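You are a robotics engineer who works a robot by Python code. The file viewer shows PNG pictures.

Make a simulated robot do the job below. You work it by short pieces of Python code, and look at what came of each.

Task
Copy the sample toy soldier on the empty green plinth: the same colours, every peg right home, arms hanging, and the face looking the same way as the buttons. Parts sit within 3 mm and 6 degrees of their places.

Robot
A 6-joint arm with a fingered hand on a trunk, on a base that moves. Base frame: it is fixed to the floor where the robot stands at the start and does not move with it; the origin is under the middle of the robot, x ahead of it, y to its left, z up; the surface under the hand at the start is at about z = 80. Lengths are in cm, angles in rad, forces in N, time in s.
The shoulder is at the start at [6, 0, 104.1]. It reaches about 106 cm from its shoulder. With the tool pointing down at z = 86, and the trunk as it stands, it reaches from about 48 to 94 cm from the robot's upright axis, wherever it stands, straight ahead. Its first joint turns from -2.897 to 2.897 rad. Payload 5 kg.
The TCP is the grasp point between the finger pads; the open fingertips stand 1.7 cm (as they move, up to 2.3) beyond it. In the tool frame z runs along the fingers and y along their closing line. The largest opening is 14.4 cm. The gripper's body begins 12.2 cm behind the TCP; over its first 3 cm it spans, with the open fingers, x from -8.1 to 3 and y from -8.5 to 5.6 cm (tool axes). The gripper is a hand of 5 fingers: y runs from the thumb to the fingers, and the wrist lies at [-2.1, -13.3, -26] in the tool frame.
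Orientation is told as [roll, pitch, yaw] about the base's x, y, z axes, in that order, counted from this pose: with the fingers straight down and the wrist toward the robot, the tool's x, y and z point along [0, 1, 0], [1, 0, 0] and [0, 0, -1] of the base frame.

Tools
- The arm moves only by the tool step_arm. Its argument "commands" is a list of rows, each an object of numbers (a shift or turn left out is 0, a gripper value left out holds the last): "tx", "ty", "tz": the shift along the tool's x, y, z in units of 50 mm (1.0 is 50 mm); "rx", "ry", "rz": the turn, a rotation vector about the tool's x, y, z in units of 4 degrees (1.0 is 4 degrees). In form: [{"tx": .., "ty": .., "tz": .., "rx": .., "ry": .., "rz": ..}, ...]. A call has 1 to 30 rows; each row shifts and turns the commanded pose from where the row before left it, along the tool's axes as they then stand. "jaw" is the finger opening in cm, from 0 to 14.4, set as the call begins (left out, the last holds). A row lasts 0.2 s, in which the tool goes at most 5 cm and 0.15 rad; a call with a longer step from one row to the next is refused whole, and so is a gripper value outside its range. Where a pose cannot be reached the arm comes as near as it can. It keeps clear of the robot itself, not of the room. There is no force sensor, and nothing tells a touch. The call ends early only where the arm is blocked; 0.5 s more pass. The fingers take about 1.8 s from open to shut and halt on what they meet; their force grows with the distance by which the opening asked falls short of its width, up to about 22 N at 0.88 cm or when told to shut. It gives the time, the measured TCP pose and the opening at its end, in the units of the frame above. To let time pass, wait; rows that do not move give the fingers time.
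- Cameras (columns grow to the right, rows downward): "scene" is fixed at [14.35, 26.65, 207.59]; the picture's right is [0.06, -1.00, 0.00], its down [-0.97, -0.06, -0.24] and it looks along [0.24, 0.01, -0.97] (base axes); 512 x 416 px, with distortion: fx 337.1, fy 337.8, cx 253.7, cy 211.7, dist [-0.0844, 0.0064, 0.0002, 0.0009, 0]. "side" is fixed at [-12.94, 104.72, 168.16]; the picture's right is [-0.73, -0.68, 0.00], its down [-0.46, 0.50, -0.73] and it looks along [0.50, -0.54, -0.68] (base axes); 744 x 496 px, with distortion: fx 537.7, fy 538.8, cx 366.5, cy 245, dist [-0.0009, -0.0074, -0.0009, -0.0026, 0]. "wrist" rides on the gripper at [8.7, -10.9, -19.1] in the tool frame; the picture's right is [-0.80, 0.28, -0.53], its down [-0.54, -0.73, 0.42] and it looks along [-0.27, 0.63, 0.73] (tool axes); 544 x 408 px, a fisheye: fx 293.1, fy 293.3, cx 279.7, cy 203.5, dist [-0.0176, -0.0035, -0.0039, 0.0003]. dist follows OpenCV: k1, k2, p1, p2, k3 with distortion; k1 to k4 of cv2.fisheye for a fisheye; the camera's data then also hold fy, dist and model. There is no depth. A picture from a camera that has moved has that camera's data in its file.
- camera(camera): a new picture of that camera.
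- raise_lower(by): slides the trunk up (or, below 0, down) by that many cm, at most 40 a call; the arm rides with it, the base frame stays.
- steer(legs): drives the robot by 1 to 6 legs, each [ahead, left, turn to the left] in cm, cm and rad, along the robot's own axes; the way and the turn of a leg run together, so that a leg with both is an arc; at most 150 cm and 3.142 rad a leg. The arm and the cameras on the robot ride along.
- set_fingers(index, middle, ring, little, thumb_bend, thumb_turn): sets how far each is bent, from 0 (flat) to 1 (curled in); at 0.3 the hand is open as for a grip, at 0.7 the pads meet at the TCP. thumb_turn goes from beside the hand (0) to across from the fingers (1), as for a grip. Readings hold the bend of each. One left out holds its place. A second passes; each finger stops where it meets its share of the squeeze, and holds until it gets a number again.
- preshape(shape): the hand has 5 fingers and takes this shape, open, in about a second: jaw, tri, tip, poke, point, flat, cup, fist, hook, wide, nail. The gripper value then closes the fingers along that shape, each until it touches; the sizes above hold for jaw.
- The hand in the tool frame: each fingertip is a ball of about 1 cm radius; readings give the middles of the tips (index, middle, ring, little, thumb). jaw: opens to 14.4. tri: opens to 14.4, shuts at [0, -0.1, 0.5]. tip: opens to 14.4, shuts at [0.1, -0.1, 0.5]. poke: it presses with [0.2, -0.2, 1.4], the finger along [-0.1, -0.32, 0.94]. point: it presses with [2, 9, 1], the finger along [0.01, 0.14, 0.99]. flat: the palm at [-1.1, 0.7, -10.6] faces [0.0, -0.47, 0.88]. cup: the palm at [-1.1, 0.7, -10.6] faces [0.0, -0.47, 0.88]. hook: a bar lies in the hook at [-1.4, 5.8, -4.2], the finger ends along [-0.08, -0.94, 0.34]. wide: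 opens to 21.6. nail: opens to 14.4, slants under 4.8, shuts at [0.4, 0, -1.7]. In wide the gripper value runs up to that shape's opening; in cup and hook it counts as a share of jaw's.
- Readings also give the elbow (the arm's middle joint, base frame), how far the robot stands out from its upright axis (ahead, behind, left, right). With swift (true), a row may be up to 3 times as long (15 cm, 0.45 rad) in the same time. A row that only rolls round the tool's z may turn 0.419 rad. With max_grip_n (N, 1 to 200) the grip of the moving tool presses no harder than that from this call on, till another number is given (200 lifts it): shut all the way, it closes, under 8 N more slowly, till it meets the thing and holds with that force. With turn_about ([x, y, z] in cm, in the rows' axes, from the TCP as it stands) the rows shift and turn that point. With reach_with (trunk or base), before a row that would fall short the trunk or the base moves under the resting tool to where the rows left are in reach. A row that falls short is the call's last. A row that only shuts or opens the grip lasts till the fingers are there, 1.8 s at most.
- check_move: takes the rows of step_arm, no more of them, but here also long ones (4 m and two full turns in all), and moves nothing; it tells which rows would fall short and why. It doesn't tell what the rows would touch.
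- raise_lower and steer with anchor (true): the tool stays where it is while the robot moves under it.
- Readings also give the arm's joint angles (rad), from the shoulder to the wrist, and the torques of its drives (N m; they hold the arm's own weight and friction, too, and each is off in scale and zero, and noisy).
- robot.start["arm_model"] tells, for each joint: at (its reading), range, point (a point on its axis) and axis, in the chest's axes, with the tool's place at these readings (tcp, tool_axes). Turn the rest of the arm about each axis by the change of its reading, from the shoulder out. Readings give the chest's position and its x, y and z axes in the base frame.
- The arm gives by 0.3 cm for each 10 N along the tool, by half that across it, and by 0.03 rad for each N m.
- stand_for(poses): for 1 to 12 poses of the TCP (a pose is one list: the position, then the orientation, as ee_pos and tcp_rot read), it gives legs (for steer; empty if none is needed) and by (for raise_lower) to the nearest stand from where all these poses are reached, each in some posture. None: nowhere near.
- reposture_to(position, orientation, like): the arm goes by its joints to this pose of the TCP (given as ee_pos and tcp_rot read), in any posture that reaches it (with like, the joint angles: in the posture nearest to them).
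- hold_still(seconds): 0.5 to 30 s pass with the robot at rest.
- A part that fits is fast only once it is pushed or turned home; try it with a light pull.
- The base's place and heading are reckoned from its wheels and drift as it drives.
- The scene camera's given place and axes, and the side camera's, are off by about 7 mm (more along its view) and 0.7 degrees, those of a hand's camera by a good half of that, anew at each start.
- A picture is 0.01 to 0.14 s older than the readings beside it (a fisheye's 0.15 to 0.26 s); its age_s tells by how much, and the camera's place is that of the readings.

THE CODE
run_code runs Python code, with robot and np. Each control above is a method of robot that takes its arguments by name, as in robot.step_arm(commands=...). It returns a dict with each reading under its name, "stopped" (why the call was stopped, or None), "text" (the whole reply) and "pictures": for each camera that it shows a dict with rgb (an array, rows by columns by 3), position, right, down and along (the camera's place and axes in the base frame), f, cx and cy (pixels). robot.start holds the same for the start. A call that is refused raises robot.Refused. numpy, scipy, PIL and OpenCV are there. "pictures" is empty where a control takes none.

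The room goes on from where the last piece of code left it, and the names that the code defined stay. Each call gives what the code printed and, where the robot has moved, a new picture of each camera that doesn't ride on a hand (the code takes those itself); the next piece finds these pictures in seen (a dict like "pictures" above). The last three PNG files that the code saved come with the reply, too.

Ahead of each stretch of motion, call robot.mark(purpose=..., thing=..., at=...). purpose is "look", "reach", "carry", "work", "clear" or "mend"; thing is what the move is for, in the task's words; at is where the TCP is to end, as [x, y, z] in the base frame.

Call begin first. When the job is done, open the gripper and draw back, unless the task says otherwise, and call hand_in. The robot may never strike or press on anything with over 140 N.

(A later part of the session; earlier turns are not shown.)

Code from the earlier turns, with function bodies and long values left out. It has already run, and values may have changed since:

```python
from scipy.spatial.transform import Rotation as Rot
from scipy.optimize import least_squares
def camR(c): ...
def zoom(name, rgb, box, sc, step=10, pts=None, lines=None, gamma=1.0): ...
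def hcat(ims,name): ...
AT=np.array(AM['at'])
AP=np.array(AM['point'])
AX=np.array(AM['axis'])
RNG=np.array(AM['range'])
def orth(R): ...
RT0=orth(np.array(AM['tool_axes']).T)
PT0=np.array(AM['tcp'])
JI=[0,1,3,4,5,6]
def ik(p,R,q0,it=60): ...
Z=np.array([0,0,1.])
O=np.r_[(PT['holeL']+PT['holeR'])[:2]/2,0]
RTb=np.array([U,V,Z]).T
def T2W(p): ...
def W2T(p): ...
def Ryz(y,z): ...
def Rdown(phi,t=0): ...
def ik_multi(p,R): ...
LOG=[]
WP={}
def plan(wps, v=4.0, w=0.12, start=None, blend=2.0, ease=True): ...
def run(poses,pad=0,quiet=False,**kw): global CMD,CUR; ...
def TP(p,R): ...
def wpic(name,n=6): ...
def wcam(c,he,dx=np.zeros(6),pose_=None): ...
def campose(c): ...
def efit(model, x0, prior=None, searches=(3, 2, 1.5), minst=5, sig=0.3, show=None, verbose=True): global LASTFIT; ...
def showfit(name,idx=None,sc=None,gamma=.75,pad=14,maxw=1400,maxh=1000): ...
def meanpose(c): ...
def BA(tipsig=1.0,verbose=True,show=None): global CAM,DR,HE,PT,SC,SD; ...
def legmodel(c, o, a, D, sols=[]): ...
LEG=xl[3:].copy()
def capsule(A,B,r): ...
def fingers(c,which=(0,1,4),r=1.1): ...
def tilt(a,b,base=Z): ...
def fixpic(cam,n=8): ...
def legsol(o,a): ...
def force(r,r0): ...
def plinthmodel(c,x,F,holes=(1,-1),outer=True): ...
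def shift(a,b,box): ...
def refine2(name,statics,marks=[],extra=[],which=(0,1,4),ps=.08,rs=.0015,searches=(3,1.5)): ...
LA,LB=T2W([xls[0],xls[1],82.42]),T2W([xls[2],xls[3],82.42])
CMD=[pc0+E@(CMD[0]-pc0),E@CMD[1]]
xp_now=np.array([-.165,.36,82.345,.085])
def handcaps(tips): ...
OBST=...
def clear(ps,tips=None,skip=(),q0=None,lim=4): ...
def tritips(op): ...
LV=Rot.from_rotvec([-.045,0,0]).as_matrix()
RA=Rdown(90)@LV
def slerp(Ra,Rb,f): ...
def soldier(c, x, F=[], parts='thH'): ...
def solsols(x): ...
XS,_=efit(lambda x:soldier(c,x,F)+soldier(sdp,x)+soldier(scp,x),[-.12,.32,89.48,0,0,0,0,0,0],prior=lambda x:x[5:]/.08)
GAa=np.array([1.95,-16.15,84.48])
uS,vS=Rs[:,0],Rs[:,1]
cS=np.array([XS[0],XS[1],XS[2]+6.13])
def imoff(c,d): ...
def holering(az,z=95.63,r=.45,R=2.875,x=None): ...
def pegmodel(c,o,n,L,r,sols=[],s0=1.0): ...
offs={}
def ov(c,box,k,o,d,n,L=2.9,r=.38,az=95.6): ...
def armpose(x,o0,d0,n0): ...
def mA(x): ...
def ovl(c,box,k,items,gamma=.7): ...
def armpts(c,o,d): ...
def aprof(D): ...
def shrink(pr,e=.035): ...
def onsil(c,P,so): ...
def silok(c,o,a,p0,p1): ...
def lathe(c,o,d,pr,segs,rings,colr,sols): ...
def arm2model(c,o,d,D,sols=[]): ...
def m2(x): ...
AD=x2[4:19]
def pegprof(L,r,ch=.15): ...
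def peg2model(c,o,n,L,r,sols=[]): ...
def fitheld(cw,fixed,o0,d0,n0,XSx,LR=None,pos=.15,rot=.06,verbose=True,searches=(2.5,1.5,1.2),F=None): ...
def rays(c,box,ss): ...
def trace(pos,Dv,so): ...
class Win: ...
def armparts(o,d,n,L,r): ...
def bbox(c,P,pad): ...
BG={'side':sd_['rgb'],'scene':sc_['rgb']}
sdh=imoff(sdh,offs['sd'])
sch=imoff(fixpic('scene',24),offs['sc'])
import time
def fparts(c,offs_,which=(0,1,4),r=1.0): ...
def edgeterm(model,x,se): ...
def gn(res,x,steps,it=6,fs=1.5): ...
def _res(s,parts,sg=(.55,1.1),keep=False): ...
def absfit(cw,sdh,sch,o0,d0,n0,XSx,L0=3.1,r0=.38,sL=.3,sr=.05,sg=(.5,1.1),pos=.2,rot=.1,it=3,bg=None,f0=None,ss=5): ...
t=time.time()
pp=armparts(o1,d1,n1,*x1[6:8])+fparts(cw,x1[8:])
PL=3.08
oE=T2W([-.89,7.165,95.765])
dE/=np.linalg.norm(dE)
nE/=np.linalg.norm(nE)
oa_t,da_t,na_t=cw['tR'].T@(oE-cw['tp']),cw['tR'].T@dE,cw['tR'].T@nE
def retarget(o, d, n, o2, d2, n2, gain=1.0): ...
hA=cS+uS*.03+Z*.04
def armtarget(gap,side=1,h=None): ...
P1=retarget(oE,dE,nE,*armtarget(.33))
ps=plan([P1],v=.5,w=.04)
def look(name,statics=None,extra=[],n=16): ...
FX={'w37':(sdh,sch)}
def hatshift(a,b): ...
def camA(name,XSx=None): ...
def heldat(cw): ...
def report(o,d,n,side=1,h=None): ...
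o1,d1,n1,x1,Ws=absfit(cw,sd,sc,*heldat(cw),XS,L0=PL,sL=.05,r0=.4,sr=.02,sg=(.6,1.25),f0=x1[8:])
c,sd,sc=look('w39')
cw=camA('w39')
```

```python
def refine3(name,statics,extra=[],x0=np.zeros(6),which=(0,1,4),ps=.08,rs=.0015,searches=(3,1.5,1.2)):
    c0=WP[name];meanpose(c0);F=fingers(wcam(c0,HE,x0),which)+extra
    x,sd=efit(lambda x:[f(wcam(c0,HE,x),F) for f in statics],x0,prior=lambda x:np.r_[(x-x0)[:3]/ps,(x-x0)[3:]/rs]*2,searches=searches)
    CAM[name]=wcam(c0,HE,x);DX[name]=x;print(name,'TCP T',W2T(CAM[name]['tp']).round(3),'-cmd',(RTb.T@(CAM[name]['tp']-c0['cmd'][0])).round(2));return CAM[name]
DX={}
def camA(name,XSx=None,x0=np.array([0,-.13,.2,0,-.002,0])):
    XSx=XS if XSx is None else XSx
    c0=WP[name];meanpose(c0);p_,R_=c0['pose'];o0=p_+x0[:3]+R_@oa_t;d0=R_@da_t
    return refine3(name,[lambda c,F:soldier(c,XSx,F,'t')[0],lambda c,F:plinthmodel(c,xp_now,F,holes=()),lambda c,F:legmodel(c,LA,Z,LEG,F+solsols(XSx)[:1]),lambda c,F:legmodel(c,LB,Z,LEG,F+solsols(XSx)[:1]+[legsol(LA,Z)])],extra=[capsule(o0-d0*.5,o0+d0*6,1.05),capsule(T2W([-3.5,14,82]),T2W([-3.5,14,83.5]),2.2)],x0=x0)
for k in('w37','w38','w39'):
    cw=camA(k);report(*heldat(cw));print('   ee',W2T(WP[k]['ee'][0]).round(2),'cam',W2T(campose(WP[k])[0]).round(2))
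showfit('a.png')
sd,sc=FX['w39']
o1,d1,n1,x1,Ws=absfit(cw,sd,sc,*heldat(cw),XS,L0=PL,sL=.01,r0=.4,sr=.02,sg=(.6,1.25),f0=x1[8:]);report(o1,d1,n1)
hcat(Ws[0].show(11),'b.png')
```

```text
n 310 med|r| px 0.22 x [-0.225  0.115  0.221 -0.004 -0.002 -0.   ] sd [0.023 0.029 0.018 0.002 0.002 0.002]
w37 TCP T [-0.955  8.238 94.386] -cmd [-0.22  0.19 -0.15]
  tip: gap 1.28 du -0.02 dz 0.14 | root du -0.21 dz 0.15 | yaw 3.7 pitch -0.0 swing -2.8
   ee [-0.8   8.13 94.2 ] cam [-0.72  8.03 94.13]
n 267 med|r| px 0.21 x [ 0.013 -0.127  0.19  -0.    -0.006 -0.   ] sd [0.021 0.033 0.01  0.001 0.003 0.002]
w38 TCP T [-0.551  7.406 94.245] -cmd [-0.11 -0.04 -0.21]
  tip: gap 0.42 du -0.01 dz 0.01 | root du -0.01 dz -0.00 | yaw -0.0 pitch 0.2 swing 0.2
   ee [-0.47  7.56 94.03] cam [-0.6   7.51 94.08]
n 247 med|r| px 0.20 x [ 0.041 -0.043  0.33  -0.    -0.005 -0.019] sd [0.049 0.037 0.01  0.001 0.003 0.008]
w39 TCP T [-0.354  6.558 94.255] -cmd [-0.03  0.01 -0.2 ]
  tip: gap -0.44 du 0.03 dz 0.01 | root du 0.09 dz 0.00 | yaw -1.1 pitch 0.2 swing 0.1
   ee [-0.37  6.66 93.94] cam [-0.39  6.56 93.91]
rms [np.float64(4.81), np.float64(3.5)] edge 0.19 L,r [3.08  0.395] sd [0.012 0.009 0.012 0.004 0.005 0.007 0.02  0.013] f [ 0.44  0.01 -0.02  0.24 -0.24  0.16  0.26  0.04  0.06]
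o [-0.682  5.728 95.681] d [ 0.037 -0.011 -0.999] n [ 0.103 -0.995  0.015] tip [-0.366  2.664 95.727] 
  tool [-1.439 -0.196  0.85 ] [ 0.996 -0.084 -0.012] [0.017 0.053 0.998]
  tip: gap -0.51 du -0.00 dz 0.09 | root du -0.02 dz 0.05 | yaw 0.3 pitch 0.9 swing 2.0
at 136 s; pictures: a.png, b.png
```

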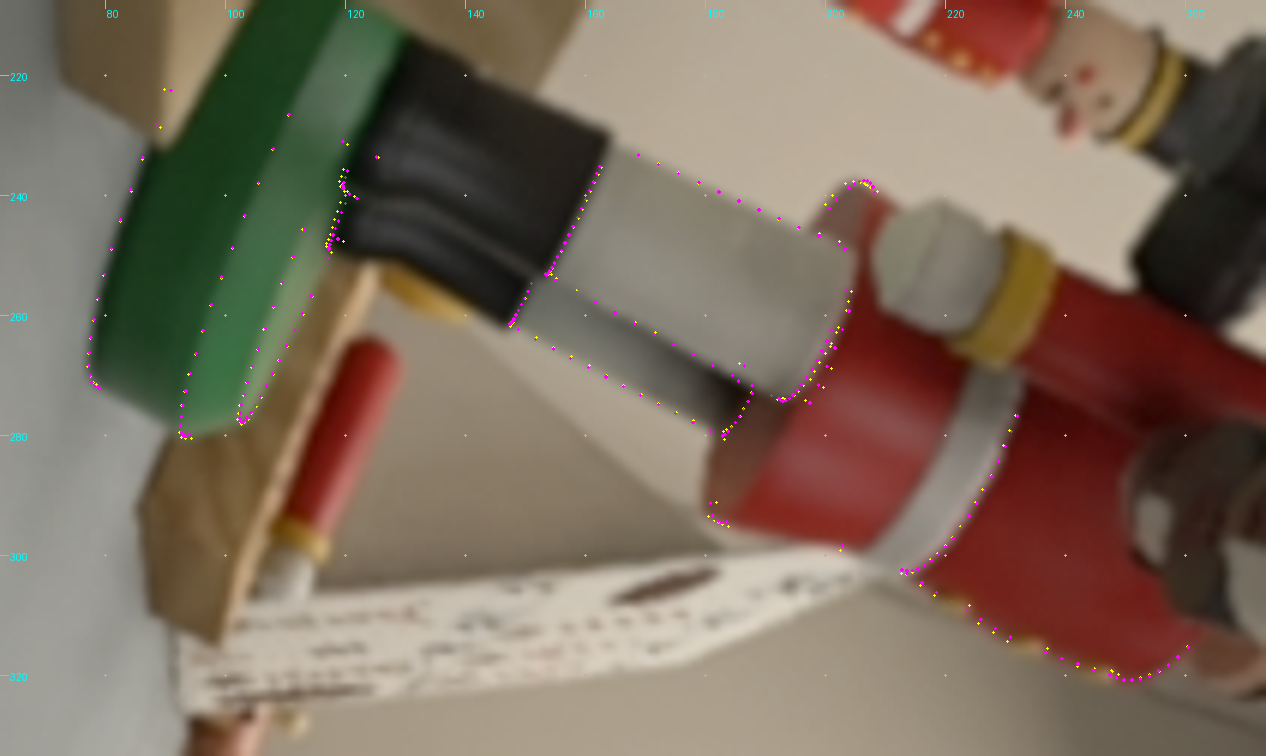

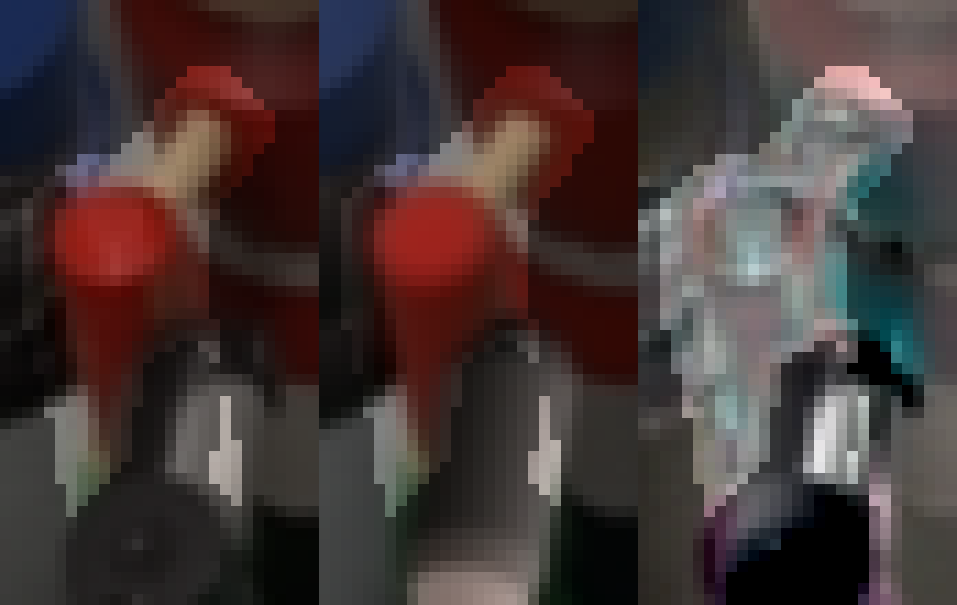

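```python
r=run(plan([(CMD[0]+RTb@(-vS*1.0+uS*.01),CMD[1])],v=.25,ease=False))
c,sd,sc=look('w40');hatshift('w37','w40');cw=camA('w40',x0=np.array([0,-.1,.25,0,-.003,0]));report(*heldat(cw))
hcat([zoom(None,FX[k][0]['rgb'],(260,275,315,385),8,step=10,gamma=.8) for k in('w39','w40')],'a.png');showfit('b.png')
```

```text
t 137.6 stop None pos [32.91, 77.16, 94.1] T [-0.33  5.62 94.1 ] rot [-1.595, -0.116, 0.292] open 0.94
  q [-1.257, 0.951, 0.0, 1.204, -2.388, 2.419, -0.255] tau [0.63, -34.15, 0.07, -12.46, -2.92, -0.98, 0.28] chest [-14.28, 34.2, 96.23]
  bend [0.69, 0.67, 1.0, 1.0, 0.67, 1.0] tips [[1.34, 1.34, 0.45], [-1.24, 1.52, 0.51], [-3.46, -0.61, -9.4], [-5.18, -0.84, -10.08], [0.01, -1.68, 0.36]]
  rows 5 meas-cmd T [-0.12  0.07 -0.35] rot [-0.0001  0.0028 -0.0003]
hat shift side (array([ 0.4 , -0.65], dtype=float32), 0.99) scene (array([ 0.33, -0.12], dtype=float32), 0.928) plinth (array([-0.02,  0.01], dtype=float32), 0.998)
n 251 med|r| px 0.20 x [ 0.173 -0.113  0.205 -0.001 -0.003 -0.028] sd [0.038 0.03  0.01  0.002 0.001 0.006]
w40 TCP T [-0.163  5.488 94.299] -cmd [ 0.05 -0.07 -0.15]
  tip: gap -1.52 du 0.09 dz 0.06 | root du 0.17 dz 0.05 | yaw -1.5 pitch 0.2 swing -0.0
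at 138 s; pictures: scene, side, a.png, b.png
```

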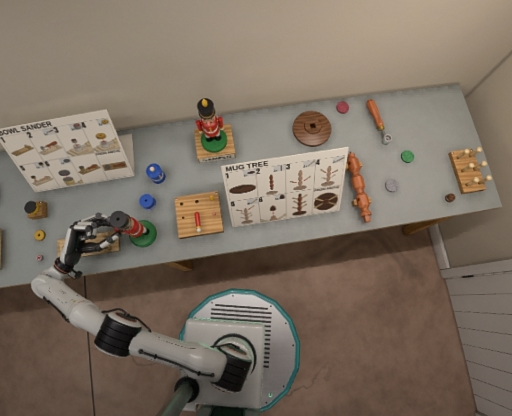

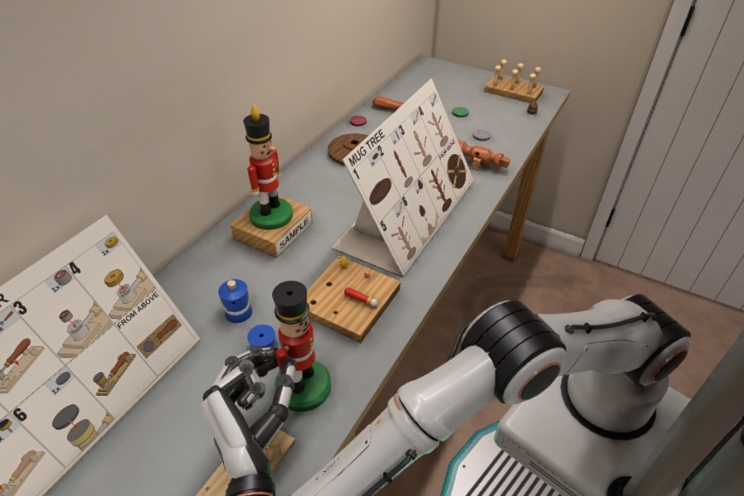

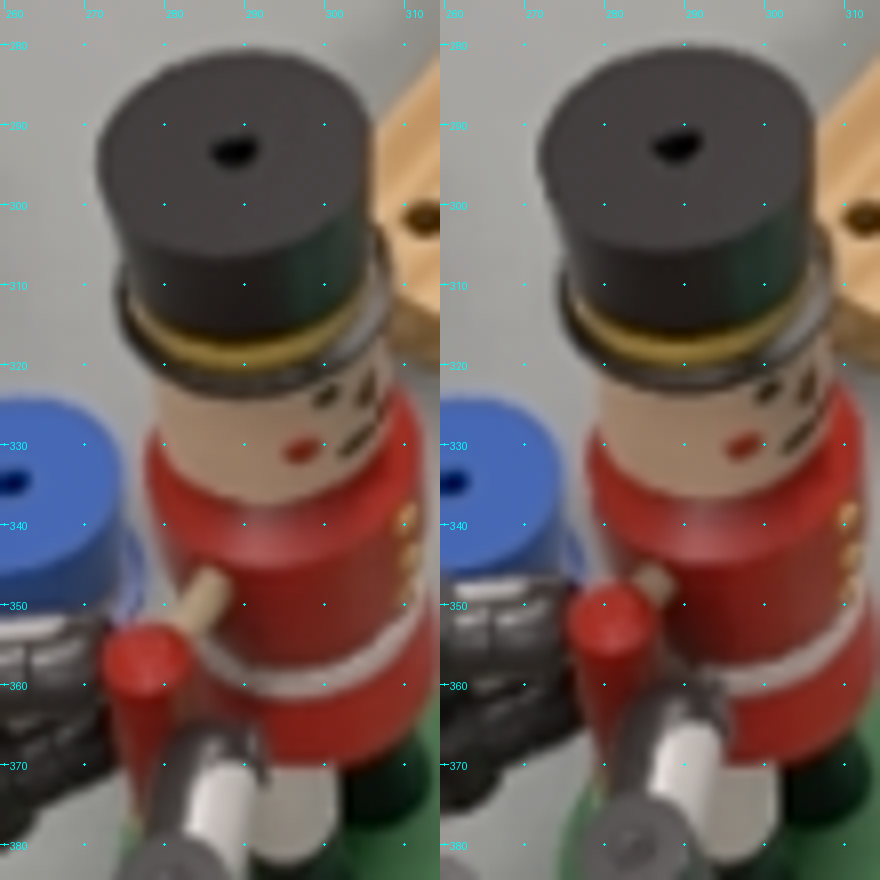

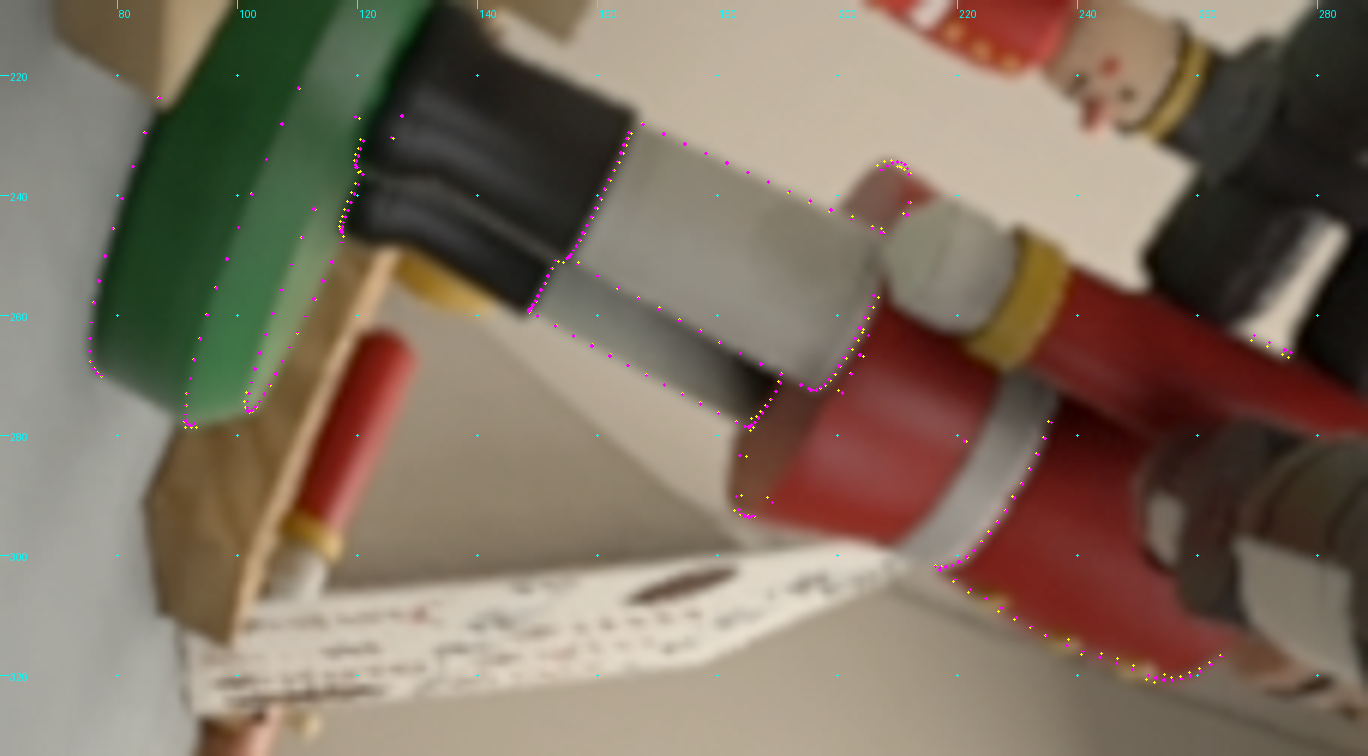

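```python
r=run(plan([(CMD[0]+RTb@(-vS*.85+uS*.0)-Z*.03,CMD[1])],v=.22,ease=False))
c,sd,sc=look('w41');hatshift('w37','w41');cw=camA('w41',x0=np.array([0,-.1,.25,0,-.003,0]));report(*heldat(cw))
hcat([zoom(None,FX[k][0]['rgb'],(260,275,315,385),8,step=10,gamma=.8) for k in('w40','w41')],'a.png');showfit('b.png')
```

```text
t 138.7 stop None pos [33.26, 76.35, 94.02] T [-0.16  4.76 94.02] rot [-1.596, -0.116, 0.292] open 0.93
  q [-1.25, 0.934, 0.0, 1.243, -2.377, 2.403, -0.227] tau [1.73, -32.41, 0.07, -11.14, -1.9, -0.2, 0.55] chest [-14.3, 34.2, 96.24]
  bend [0.69, 0.67, 1.0, 1.0, 0.67, 1.0] tips [[1.34, 1.34, 0.45], [-1.24, 1.52, 0.51], [-3.46, -0.61, -9.4], [-5.18, -0.84, -10.08], [0.01, -1.68, 0.36]]
  rows 4 meas-cmd T [-0.03  0.04 -0.4 ] rot [-0.0011  0.0027 -0.0005]
hat shift side (array([ 1.25, -1.32], dtype=float32), 0.986) scene (array([ 1.07, -0.17], dtype=float32), 0.93) plinth (array([ 0.07, -0.03], dtype=float32), 0.994)
n 241 med|r| px 0.20 x [ 0.076  0.132  0.182 -0.001 -0.003 -0.028] sd [0.036 0.033 0.009 0.002 0.001 0.006]
w41 TCP T [-0.137  4.856 94.237] -cmd [-0.01  0.15 -0.19]
  tip: gap -2.15 du 0.06 dz 0.00 | root du 0.14 dz -0.01 | yaw -1.5 pitch 0.3 swing -0.0
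at 139 s; pictures: scene, side, a.png, b.png
```

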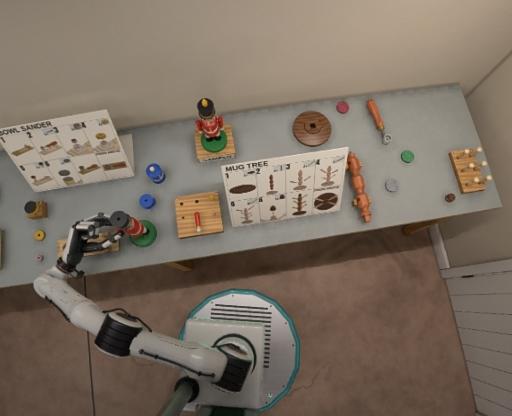

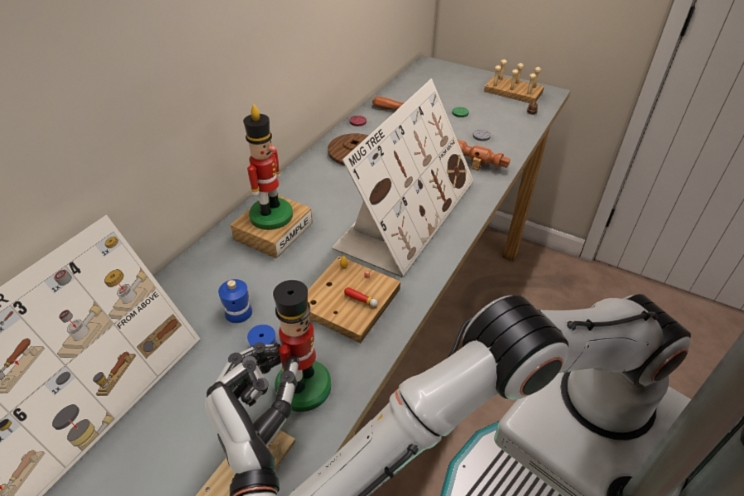

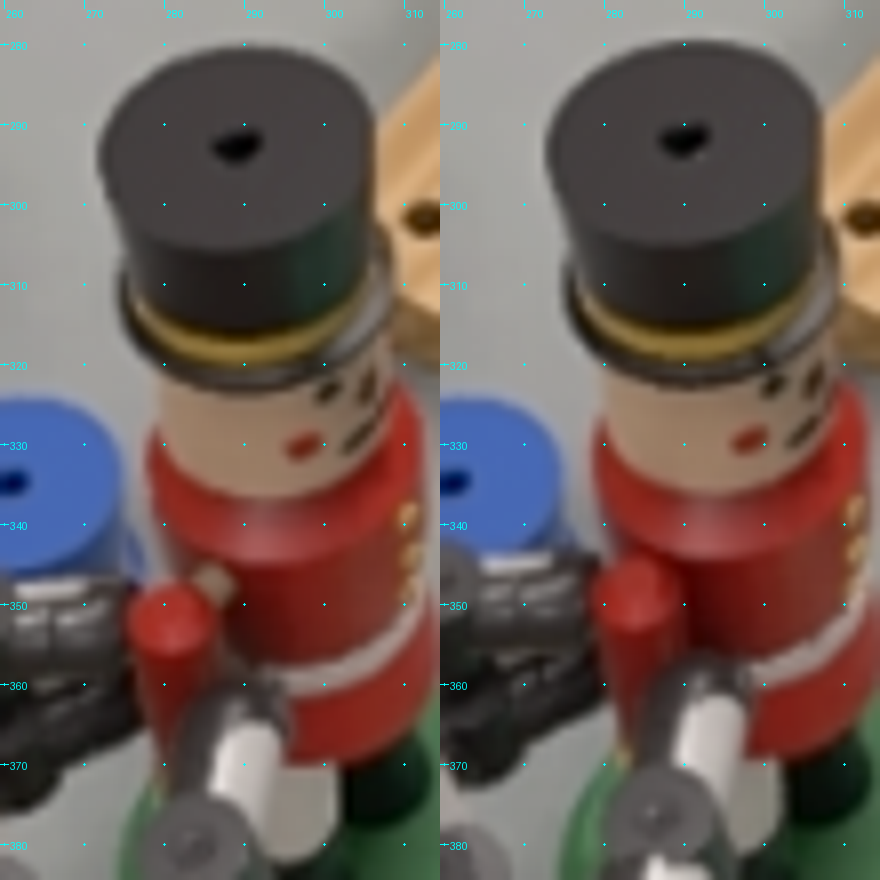

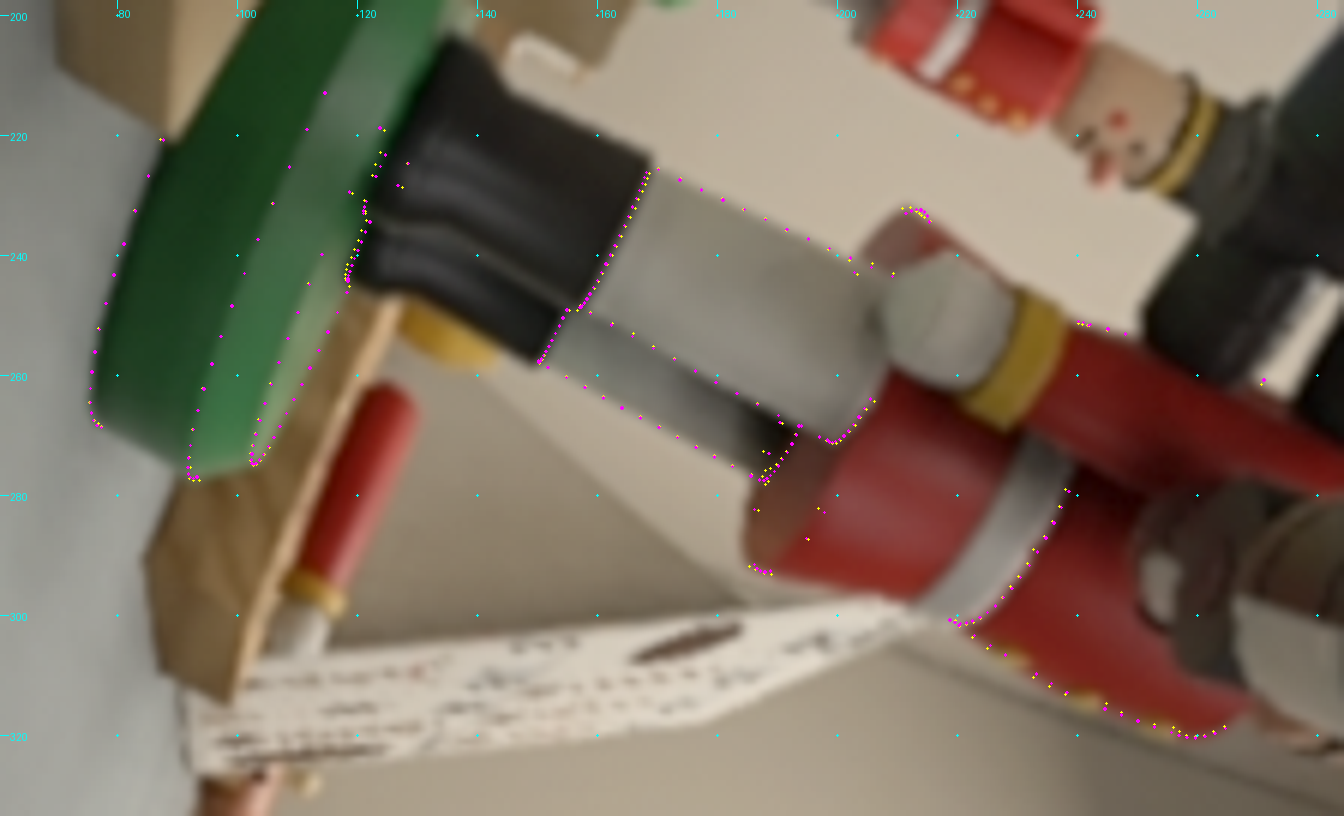

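```python
force(LOG[-1],LOG[-2]);force(LOG[-2],LOG[-3]);force(LOG[-3],LOG[-4])
o,d,n=heldat(cw);FS=fingers(cw)+[capsule(o-d*.5,o+d*6,1.0)]
def fitsol(cams,FS,x0=None,parts=('thH','thH')):
    x0=XS if x0 is None else x0
    x,s=efit(lambda x:sum([soldier(k,x,FS,p) for k,p in zip(cams,parts)],[]),x0,prior=lambda x:np.r_[(x[5:]-XS[5:])/.04,(x[2]-XS[2])/.1],searches=(2.5,1.5,1.2),verbose=False)
    sh=x[:3]+RTb.T@tilt(*x[3:5])*6.13;print('soldier',x.round(3),'shoulder centre',sh.round(3),'sd',s[:5].round(3));return x,sh
for k in('w38','w40','w41'):
    o,d,n=heldat(CAM[k]);FS=fingers(CAM[k])+[capsule(o-d*.5,o+d*6,1.0)];xs_,sh=fitsol(FX[k],FS)
sd,sc=FX['w41']
oh,dh,nh,_=fitheld(cw,[sd,sc],*heldat(cw),xs_,LR=(PL,.4),rot=.02);print('axis distance',((W2T(oh)-sh)@vS).round(3),'du',((W2T(oh)-sh)@uS).round(3))
showfit('a.png',idx=[0,1],pad=8,sc=16)
zoom('b.png',sc['rgb'],(100,205,150,250),18,step=5,gamma=.8)
```

```text
dtau [1.1  1.74 1.32 1.02 0.78 0.27] push T [ 0.  -2.2 -4.3]
  dtau [-0.25  0.79  0.02 -0.09  0.21 -0.08] push T [-1.2 -0.3  1. ]
  dtau [ 0.29  0.49 -0.26 -0.06  0.08 -0.06] push T [-0.3 -0.7  0.6]
soldier [-0.156  0.341 89.493  0.001  0.001  0.029 -0.018  0.095  0.002] shoulder centre [-0.151  0.336 95.623] sd [0.026 0.025 0.025 0.004 0.004]
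soldier [-0.158  0.3   89.511  0.009  0.002  0.022 -0.028  0.095  0.036] shoulder centre [-0.145  0.246 95.641] sd [0.029 0.034 0.025 0.005 0.004]
soldier [-0.186  0.147 89.548  0.007  0.001  0.028 -0.003  0.086  0.006] shoulder centre [-0.178  0.102 95.678] sd [0.027 0.033 0.027 0.004 0.004]
n 205 med|r| px 0.25 x [-0.023 -0.255 -0.165  0.075  0.001  0.   ] sd [0.035 0.032 0.037 0.014 0.013 0.04 ]
o [-0.448  3.873 95.456] d [ 0.015  0.069 -0.997] n [ 0.073 -0.995 -0.068] tip [-0.224  0.808 95.247] 
  tool [-1.226 -0.207  1.001] [ 0.99  -0.1   -0.095] [0.098 0.02  0.995]
axis distance 3.779 du 0.099
at 139 s; pictures: a.png, b.png
```

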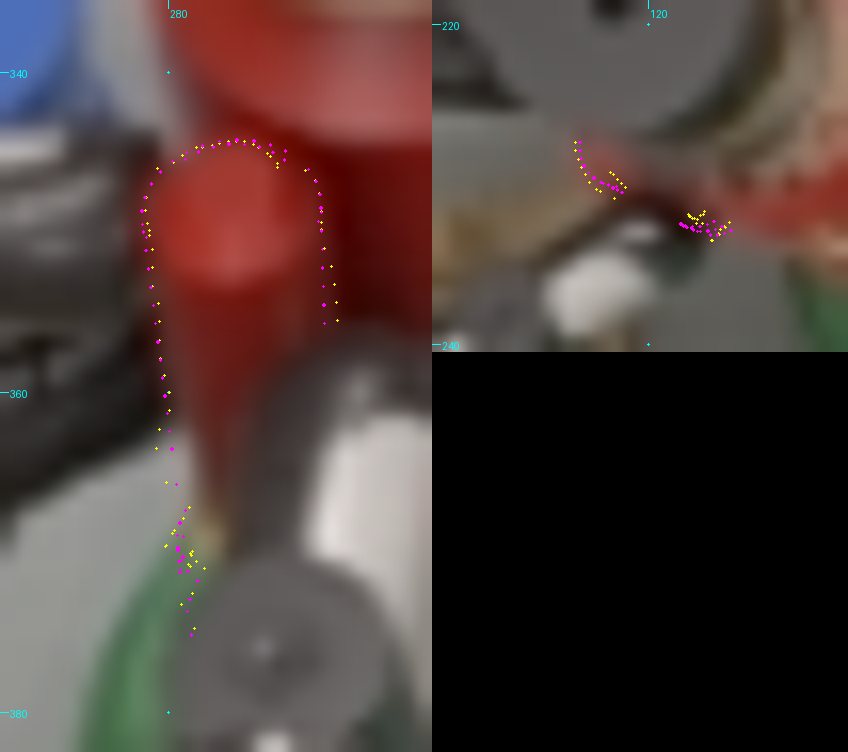

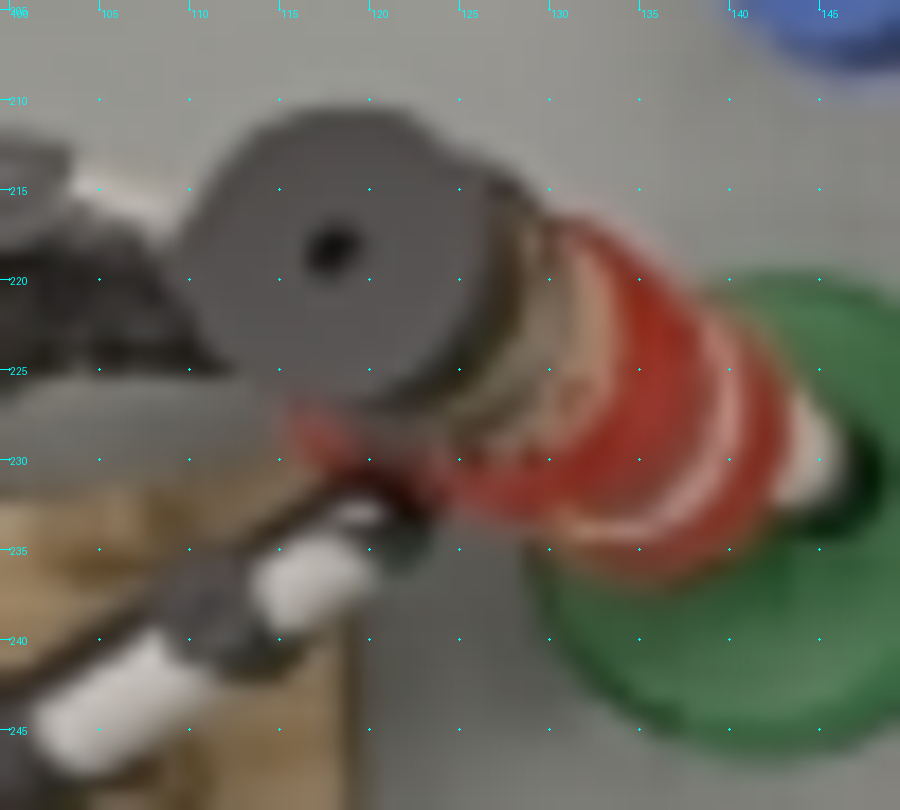

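```python
robot.mark(purpose='clear',thing='first arm',at=[float(x) for x in (CMD[0]+RTb@(vS*4)).round(1)])
r=run([tuple(CMD)],jaw=3.8)
force(LOG[-1],LOG[-3])
c,sd,sc=look('w42');hatshift('w37','w42');cw=camA('w42',x0=np.array([0,-.1,.25,0,-.003,0]))
o,d,n=heldat(cw);FS=fingers(cw)+[capsule(o-d*.5,o+d*6,1.0)];xs_,sh=fitsol(FX['w42'],FS)
hcat([zoom(None,FX[k][0]['rgb'],(260,275,315,385),8,step=10,gamma=.8) for k in('w41','w42')],'a.png');zoom('b.png',c['rgb'],(165,210,335,350),7,step=10,gamma=.7)
```

```text
t 140.4 stop None pos [33.12, 76.41, 93.89] T [-0.29  4.84 93.89] rot [-1.596, -0.116, 0.29] open 3.65
  q [-1.248, 0.934, 0.0, 1.243, -2.375, 2.403, -0.225] tau [0.66, -33.79, -0.05, -12.14, -2.73, -0.84, 0.39] chest [-14.29, 34.2, 96.24]
  bend [0.59, 0.6, 0.96, 0.96, 0.6, 1.0] tips [[1.32, 2.91, 0.61], [-1.27, 2.96, 0.56], [-3.52, -1.0, -8.14], [-5.27, -1.16, -8.76], [-0.07, -2.98, 0.5]]
  rows 1 meas-cmd T [-0.16  0.13 -0.53] rot [-0.0011  0.0027 -0.0025]
  dtau [0.03 0.36 0.32 0.19 0.14 0.11] push T [ 0.1  0.  -1.2]
hat shift side (array([ 0.56, -0.3 ], dtype=float32), 0.989) scene (array([0.16, 0.02], dtype=float32), 0.918) plinth (array([ 0.09, -0.06], dtype=float32), 0.988)
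n 243 med|r| px 0.18 x [ 0.094 -0.009  0.256 -0.002 -0.002 -0.   ] sd [0.022 0.028 0.009 0.002 0.002 0.002]
w42 TCP T [-0.186  4.735 94.147] -cmd [-0.06  0.02 -0.28]
soldier [-0.182  0.265 89.489  0.003  0.001  0.012 -0.021  0.088  0.015] shoulder centre [-0.176  0.246 95.619] sd [0.027 0.035 0.026 0.005 0.004]
at 140 s; pictures: scene, side, a.png, b.png
```

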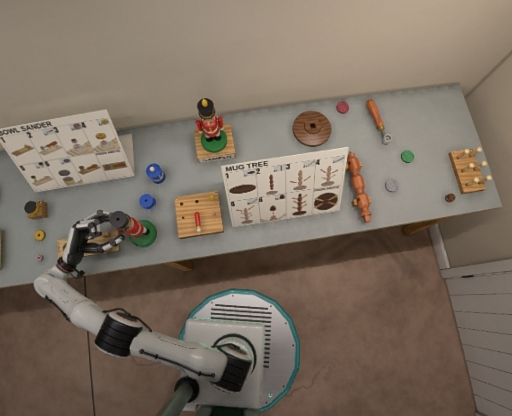

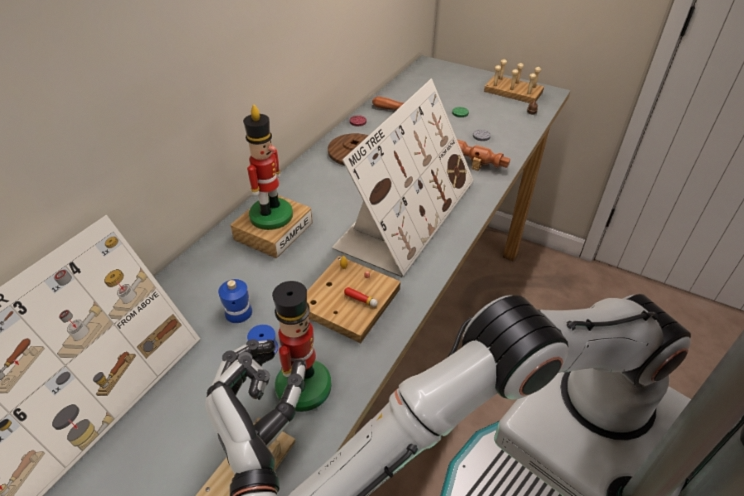

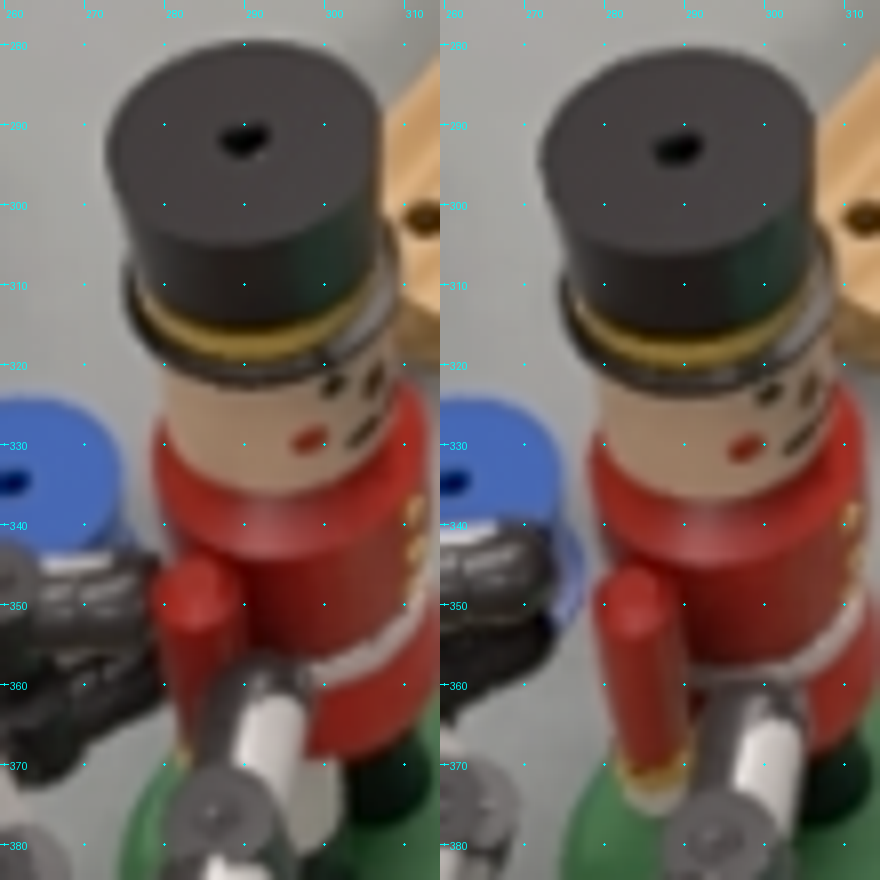

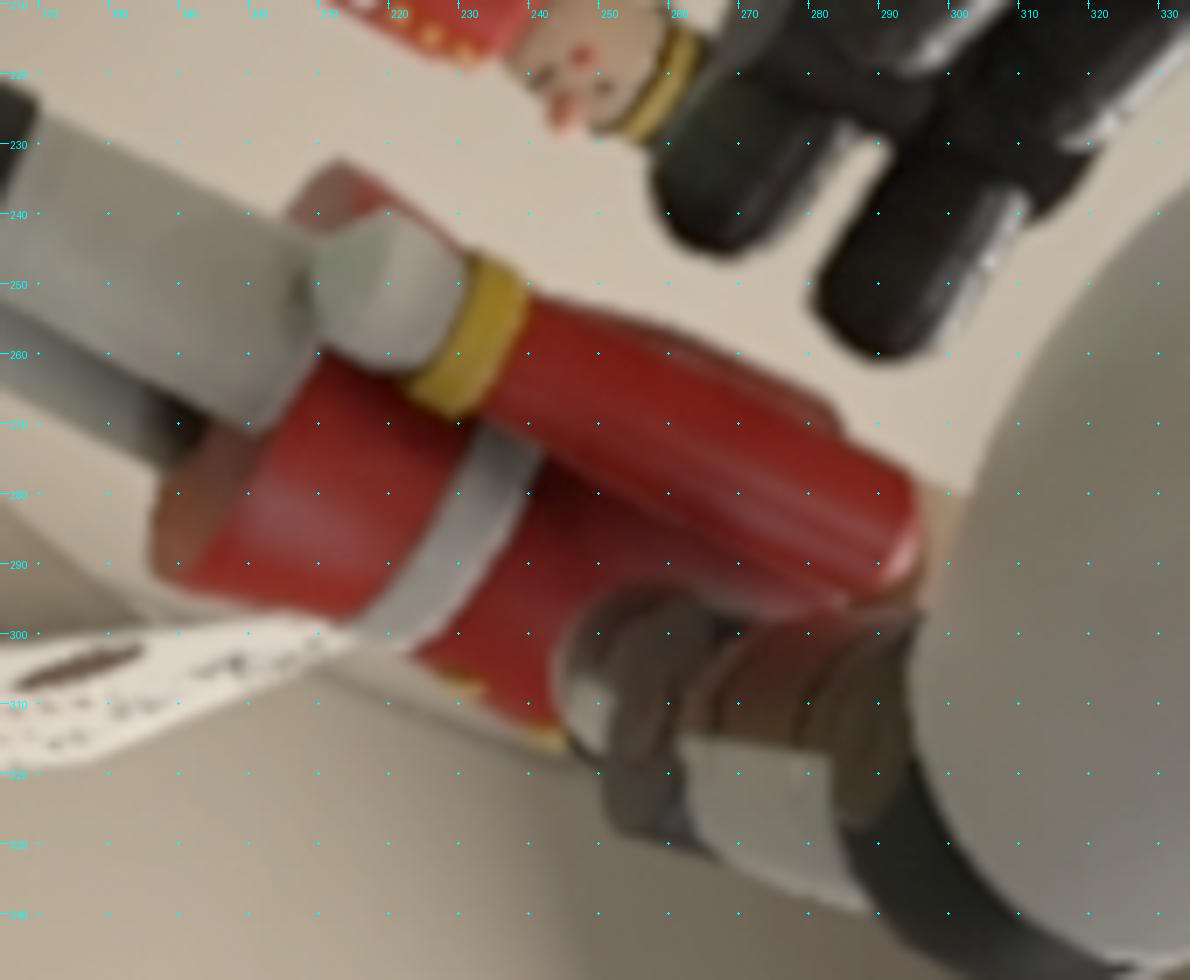

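```python
def fithung(cams,xs,side,F=[],yaw=5.6,searches=(2.5,1.5,1.2)):
    a=tilt(*xs[3:5]);cen=T2W(xs[:3])+a*6.13;SS=solsols(xs);e=RTb@np.array([-np.sin(np.radians(yaw)),np.cos(np.radians(yaw)),0])*side;f=RTb@uS
    def ps_(x): 
        d=-a+x[3]*f+x[4]*e;return cen+e*x[0]+f*x[1]+a*x[2],d/np.linalg.norm(d)
    x0=np.array([3.8,0,-.02,0,0]);x,s=efit(lambda x:[arm2model(k,*ps_(x),AD,F+SS) for k in cams],x0,prior=lambda x:(x-x0)/np.array([.5,.1,.02,.1,.015]),searches=searches,minst=4,verbose=False)
    print('side',side,'axis dist %.2f du %.2f dz %.2f swing %.1f splay %.1f'%(x[0],x[1],x[2],np.degrees(x[3]),np.degrees(x[4])),'sd',s.round(3));return ps_(x)
XS1=xs_.copy();sd,sc=FX['w42']
cw=camA('w42',XS1,x0=DX['w42'])
_=fithung([sd],XS1,1,fingers(cw));_=fithung([cw],XS1,1,fingers(cw));HA=fithung([sd,cw],XS1,1,fingers(cw));showfit('a.png',pad=8)
print(RNG[JI].round(2)); print(RA,LV,GAa)
```

```text
n 241 med|r| px 0.16 x [ 0.182 -0.037  0.263 -0.002 -0.004 -0.028] sd [0.032 0.025 0.008 0.001 0.002 0.006]
w42 TCP T [-0.106  4.688 94.154] -cmd [ 0.02 -0.02 -0.27]
side 1 axis dist 3.90 du -0.09 dz -0.02 swing 2.4 splay -1.3 sd [0.045 0.037 0.04  0.009 0.009]
side 1 axis dist 3.86 du 0.01 dz -0.17 swing 1.5 splay 1.6 sd [0.267 0.11  0.074 0.013 0.029]
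side 1 axis dist 3.84 du -0.05 dz -0.08 swing 2.9 splay -0.5 sd [0.04  0.028 0.014 0.006 0.008]
[[-2.86  2.86]
 [-1.47  2.06]
 [ 0.03  2.57]
 [-2.86  2.86]
 [-2.86  2.86]
 [-3.    3.  ]]
[[-1.          0.          0.        ]
 [ 0.          0.99898767  0.04498481]
 [ 0.          0.04498481 -0.99898767]] [[ 1.         -0.          0.        ]
 [ 0.          0.99898767  0.04498481]
 [-0.         -0.04498481  0.99898767]] [  1.95 -16.15  84.48]
at 140 s; pictures: a.png
```

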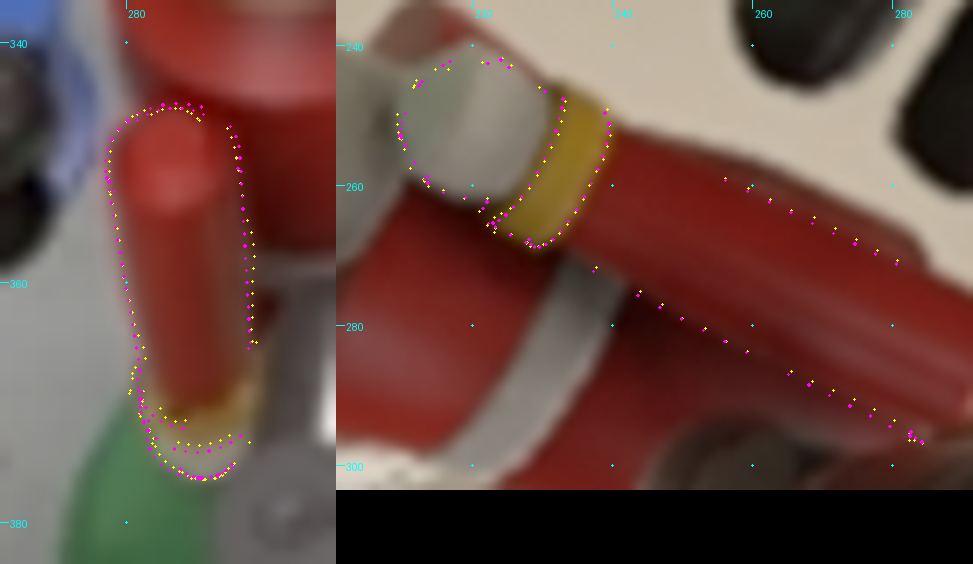

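```python
OBST.pop('arm1',None)
def scap(P,a,b,r):
    a=np.array(a,float);d=np.array(b,float)-a;t=np.clip((P-a)@d/(d@d),0,1);return np.linalg.norm(P-a-t[:,None]*d,axis=1)-r
OBST['armA']=lambda P:scap(P,[-.55,4.1,95.7],[-.3,4.1,89.8],.95)
def fkv(Q):
    n=len(Q);R=np.tile(np.eye(3),(n,1,1));t=np.zeros((n,3));pts=[];axs=[]
    for i in range(7):
        pts.append(R@AP[i]+t);axs.append(R@AX[i])
        if i==2: continue
        Ri=Rot.from_rotvec(np.outer(Q[:,i]-AT[i],AX[i]/np.linalg.norm(AX[i]))).as_matrix()
        t=np.einsum('nij,nj->ni',R,AP[i]-Ri@AP[i])+t;R=R@Ri
    return R@PT0+t,R@RT0,np.stack(pts,1),np.stack(axs,1)
def cappts(C,step=1.2):
    P=[];rr=[]
    for a,b,r in C:
        n=max(2,int(np.linalg.norm(b-a)/step)+1);P.append(a+(b-a)*np.linspace(0,1,n)[:,None]);rr+=[r]*n
    return np.vstack(P),np.array(rr)
RH=Rot.from_rotvec([0,0,-.002]).as_matrix()
def q2pose(Q):
    p,R,_,_=fkv(Q);ch=np.array(CUR['chest position']);return [(RH.T@a+ch,RH.T@b) for a,b in zip(p,R)]
def pose2q(P,q0):
    q,e=ik(RH@(P[0]-np.array(CUR['chest position'])),RH@P[1],q0,200);assert e<1e-3,e;return q
def dists(Q,HPt,Hr,names):
    p,R,pts,axs=fkv(Q);ch=np.array(CUR['chest position']);P=p[:,None]+np.einsum('nij,mj->nmi',R,HPt)-.25*Z;f=np.linspace(0,1,7)[None,:,None]
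    A=[pts[:,5:6]-axs[:,4:5]*2+(pts[:,4:5]-pts[:,5:6]+axs[:,4:5]*2)*f,pts[:,4:5]+(pts[:,3:4]-pts[:,4:5])*f,pts[:,5:6]+axs[:,5:6]*np.array([-2,2])[None,:,None]]
    P=np.concatenate([P]+A,1)+ch;rr=np.r_[Hr,[5.0]*7,[6.2]*7,5.2,5.2];PT=((P-O)@RTb).reshape(-1,3)
    return np.stack([(OBST[k](PT).reshape(len(Q),-1)-rr).min(1) for k in names],1),p+ch,R
from scipy.interpolate import BSpline
def jplan(qa,qb,tips,held=[],skip=(),margin=3.0,via=None,K=5,N=36,da=None,db=None,wt=1.,sing=.45,nfev=25):
    # smooth joint path; da/db: wished TCP directions at the ends (base frame)
    HPt,Hr=cappts(handcaps(tips)+held);names=[k for k in OBST if k not in skip and k!='wall']
    n=K+2;kn=np.r_[[0]*3,np.linspace(0,1,n-2),[1]*3];s=np.linspace(0,1,N);B=BSpline.design_matrix(s,kn,3).toarray();gr=np.array([kn[i+1:i+4].mean() for i in range(n)])
    V=[qa]+([] if via is None else list(via))+[qb];C0=np.stack([np.interp(gr,np.linspace(0,1,len(V)),[v[j] for v in V]) for j in range(7)],1)
    D0=dists(np.array([qa,qb]),HPt,Hr,names)[0];mg=np.minimum(margin,np.minimum(D0[0]+s[:,None]*22,D0[1]+(1-s[:,None])*22))
    def path(x,B=B):
        C=C0.copy();C[1:-1,JI]+=x.reshape(K,6);return B@C
    def res(x):
        Q=path(x);D,p,R=dists(Q,HPt,Hr,names);dq=np.diff(Q[:,JI],axis=0);dp=np.diff(p,axis=0);dr=Rot.from_matrix(R[:-1].transpose(0,2,1)@R[1:]).as_rotvec()
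        r=[dq.ravel()*3,dp.ravel()*.35*wt,dr.ravel()*8,np.diff(dp,axis=0).ravel()*1.0,np.maximum(0,mg-D).ravel()*2,np.maximum(0,RNG[JI,0]+.12-Q[:,JI]).ravel()*10,np.maximum(0,Q[:,JI]-RNG[JI,1]+.12).ravel()*10]
        if sing: r.append(np.maximum(0,sing-Q[:,5]*np.sign(qa[5]))*10)
        if da is not None: r.append((dp[0]/np.linalg.norm(dp[0])-da)*1.5)
        if db is not None: r.append((dp[-1]/np.linalg.norm(dp[-1])-db)*1.5)
        return np.concatenate(r)
    r=least_squares(res,np.zeros(K*6),diff_step=None,max_nfev=nfev,x_scale=.1);Q=path(r.x,BSpline.design_matrix(np.linspace(0,1,300),kn,3).toarray())
    D,p,R=dists(Q,HPt,Hr,names);dr=np.linalg.norm(Rot.from_matrix(R[:-1].transpose(0,2,1)@R[1:]).as_rotvec(),axis=1)
    print('cost %.1f len %.0f turn %.2f'%(r.cost,np.linalg.norm(np.diff(p,axis=0),axis=1).sum(),dr.sum()),'min|q6| %.2f'%np.abs(Q[:,5]).min(),{k:(round(float(D[:,i].min()),1),int(D[:,i].argmin())) for i,k in enumerate(names) if D[:,i].min()<4})
    return Q
def timeup(P,v=4.2,w=.13,Q=None,wq=.3,ease=(True,True)):
    # resample a dense list of poses into rows
    p=np.array([a for a,_ in P]);R=np.array([b for _,b in P]);rv=Rot.from_matrix(R[:-1].transpose(0,2,1)@R[1:]).as_rotvec()
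    ds=np.maximum(np.linalg.norm(np.diff(p,axis=0),axis=1)/v,np.linalg.norm(rv,axis=1)/w)
    if Q is not None: ds=np.maximum(ds,np.abs(np.diff(Q,axis=0)).max(1)/wq)
    S=np.r_[0,np.cumsum(ds+1e-9)];n=int(np.ceil(S[-1]+.5*sum(ease)));wts=np.ones(n)
    if ease[0]:wts[0]=.5
    if ease[1]:wts[-1]=.5
    out=[]
    for x in np.cumsum(wts)/wts.sum()*S[-1]:
        i=min(np.searchsorted(S,x,'right')-1,len(P)-2);a=min(1,(x-S[i])/(S[i+1]-S[i]));out.append((p[i]+(p[i+1]-p[i])*a,R[i]@Rot.from_rotvec(rv[i]*a).as_matrix()))
    return out
def line(Pa,Pb,n=20): return [(Pa[0]+(Pb[0]-Pa[0])*f,slerp(Pa[1],Pb[1],f)) for f in np.linspace(0,1,n)]
RB=Rdown(-90)@LV;print(RB.round(3))
GB=np.array([1.9,-21.63,84.6])
qnow=pose2q(CMD,CUR['joint angles']);print(qnow.round(2))
for nm,P in(('pick',TP(GB+[0,0,4],RB)),('place',TP(cS-vS*8.3-Z*1.2,Ryz(uS,vS)))):
    for q in ik_multi(RH@(P[0]-np.array(CUR['chest position'])),RH@P[1]):
        print(nm,q[JI].round(2));_=clear([P],tips=tritips(3),q0=q,skip=('arm2',))
```

```text
[[ 1.     0.     0.   ]
 [ 0.    -0.999 -0.045]
 [ 0.     0.045 -0.999]]
[-1.24  0.93  0.    1.24 -2.38  2.4  -0.23]
pick [-0.6   0.33  1.7  -1.17  1.74  1.61]
end q [-0.6   0.33  1.7  -1.17  1.74  1.61] max step [0. 0. 0. 0. 0. 0.] min|q6| 1.74 err 0.0000 
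  clear: {'soldier': (2.1, 'row0', 'J6'), 'nose': (3.9, 'row0', 'finger')}
place [-0.02  0.43  2.23  1.37  1.69 -1.63]
end q [-0.02  0.43  2.23  1.37  1.69 -1.63] max step [0. 0. 0. 0. 0. 0.] min|q6| 1.69 err 0.0000 
  clear: {'rack': (3.3, 'row0', 'palm')}
place [-0.02  0.43  2.23 -0.74 -1.69  2.54]
end q [-0.02  0.43  2.23 -0.74 -1.69  2.54] max step [0. 0. 0. 0. 0. 0.] min|q6| 1.69 err 0.0000 
  clear: {'rack': (3.3, 'row0', 'palm')}
at 140 s; pictures: none, as the robot has not moved
```

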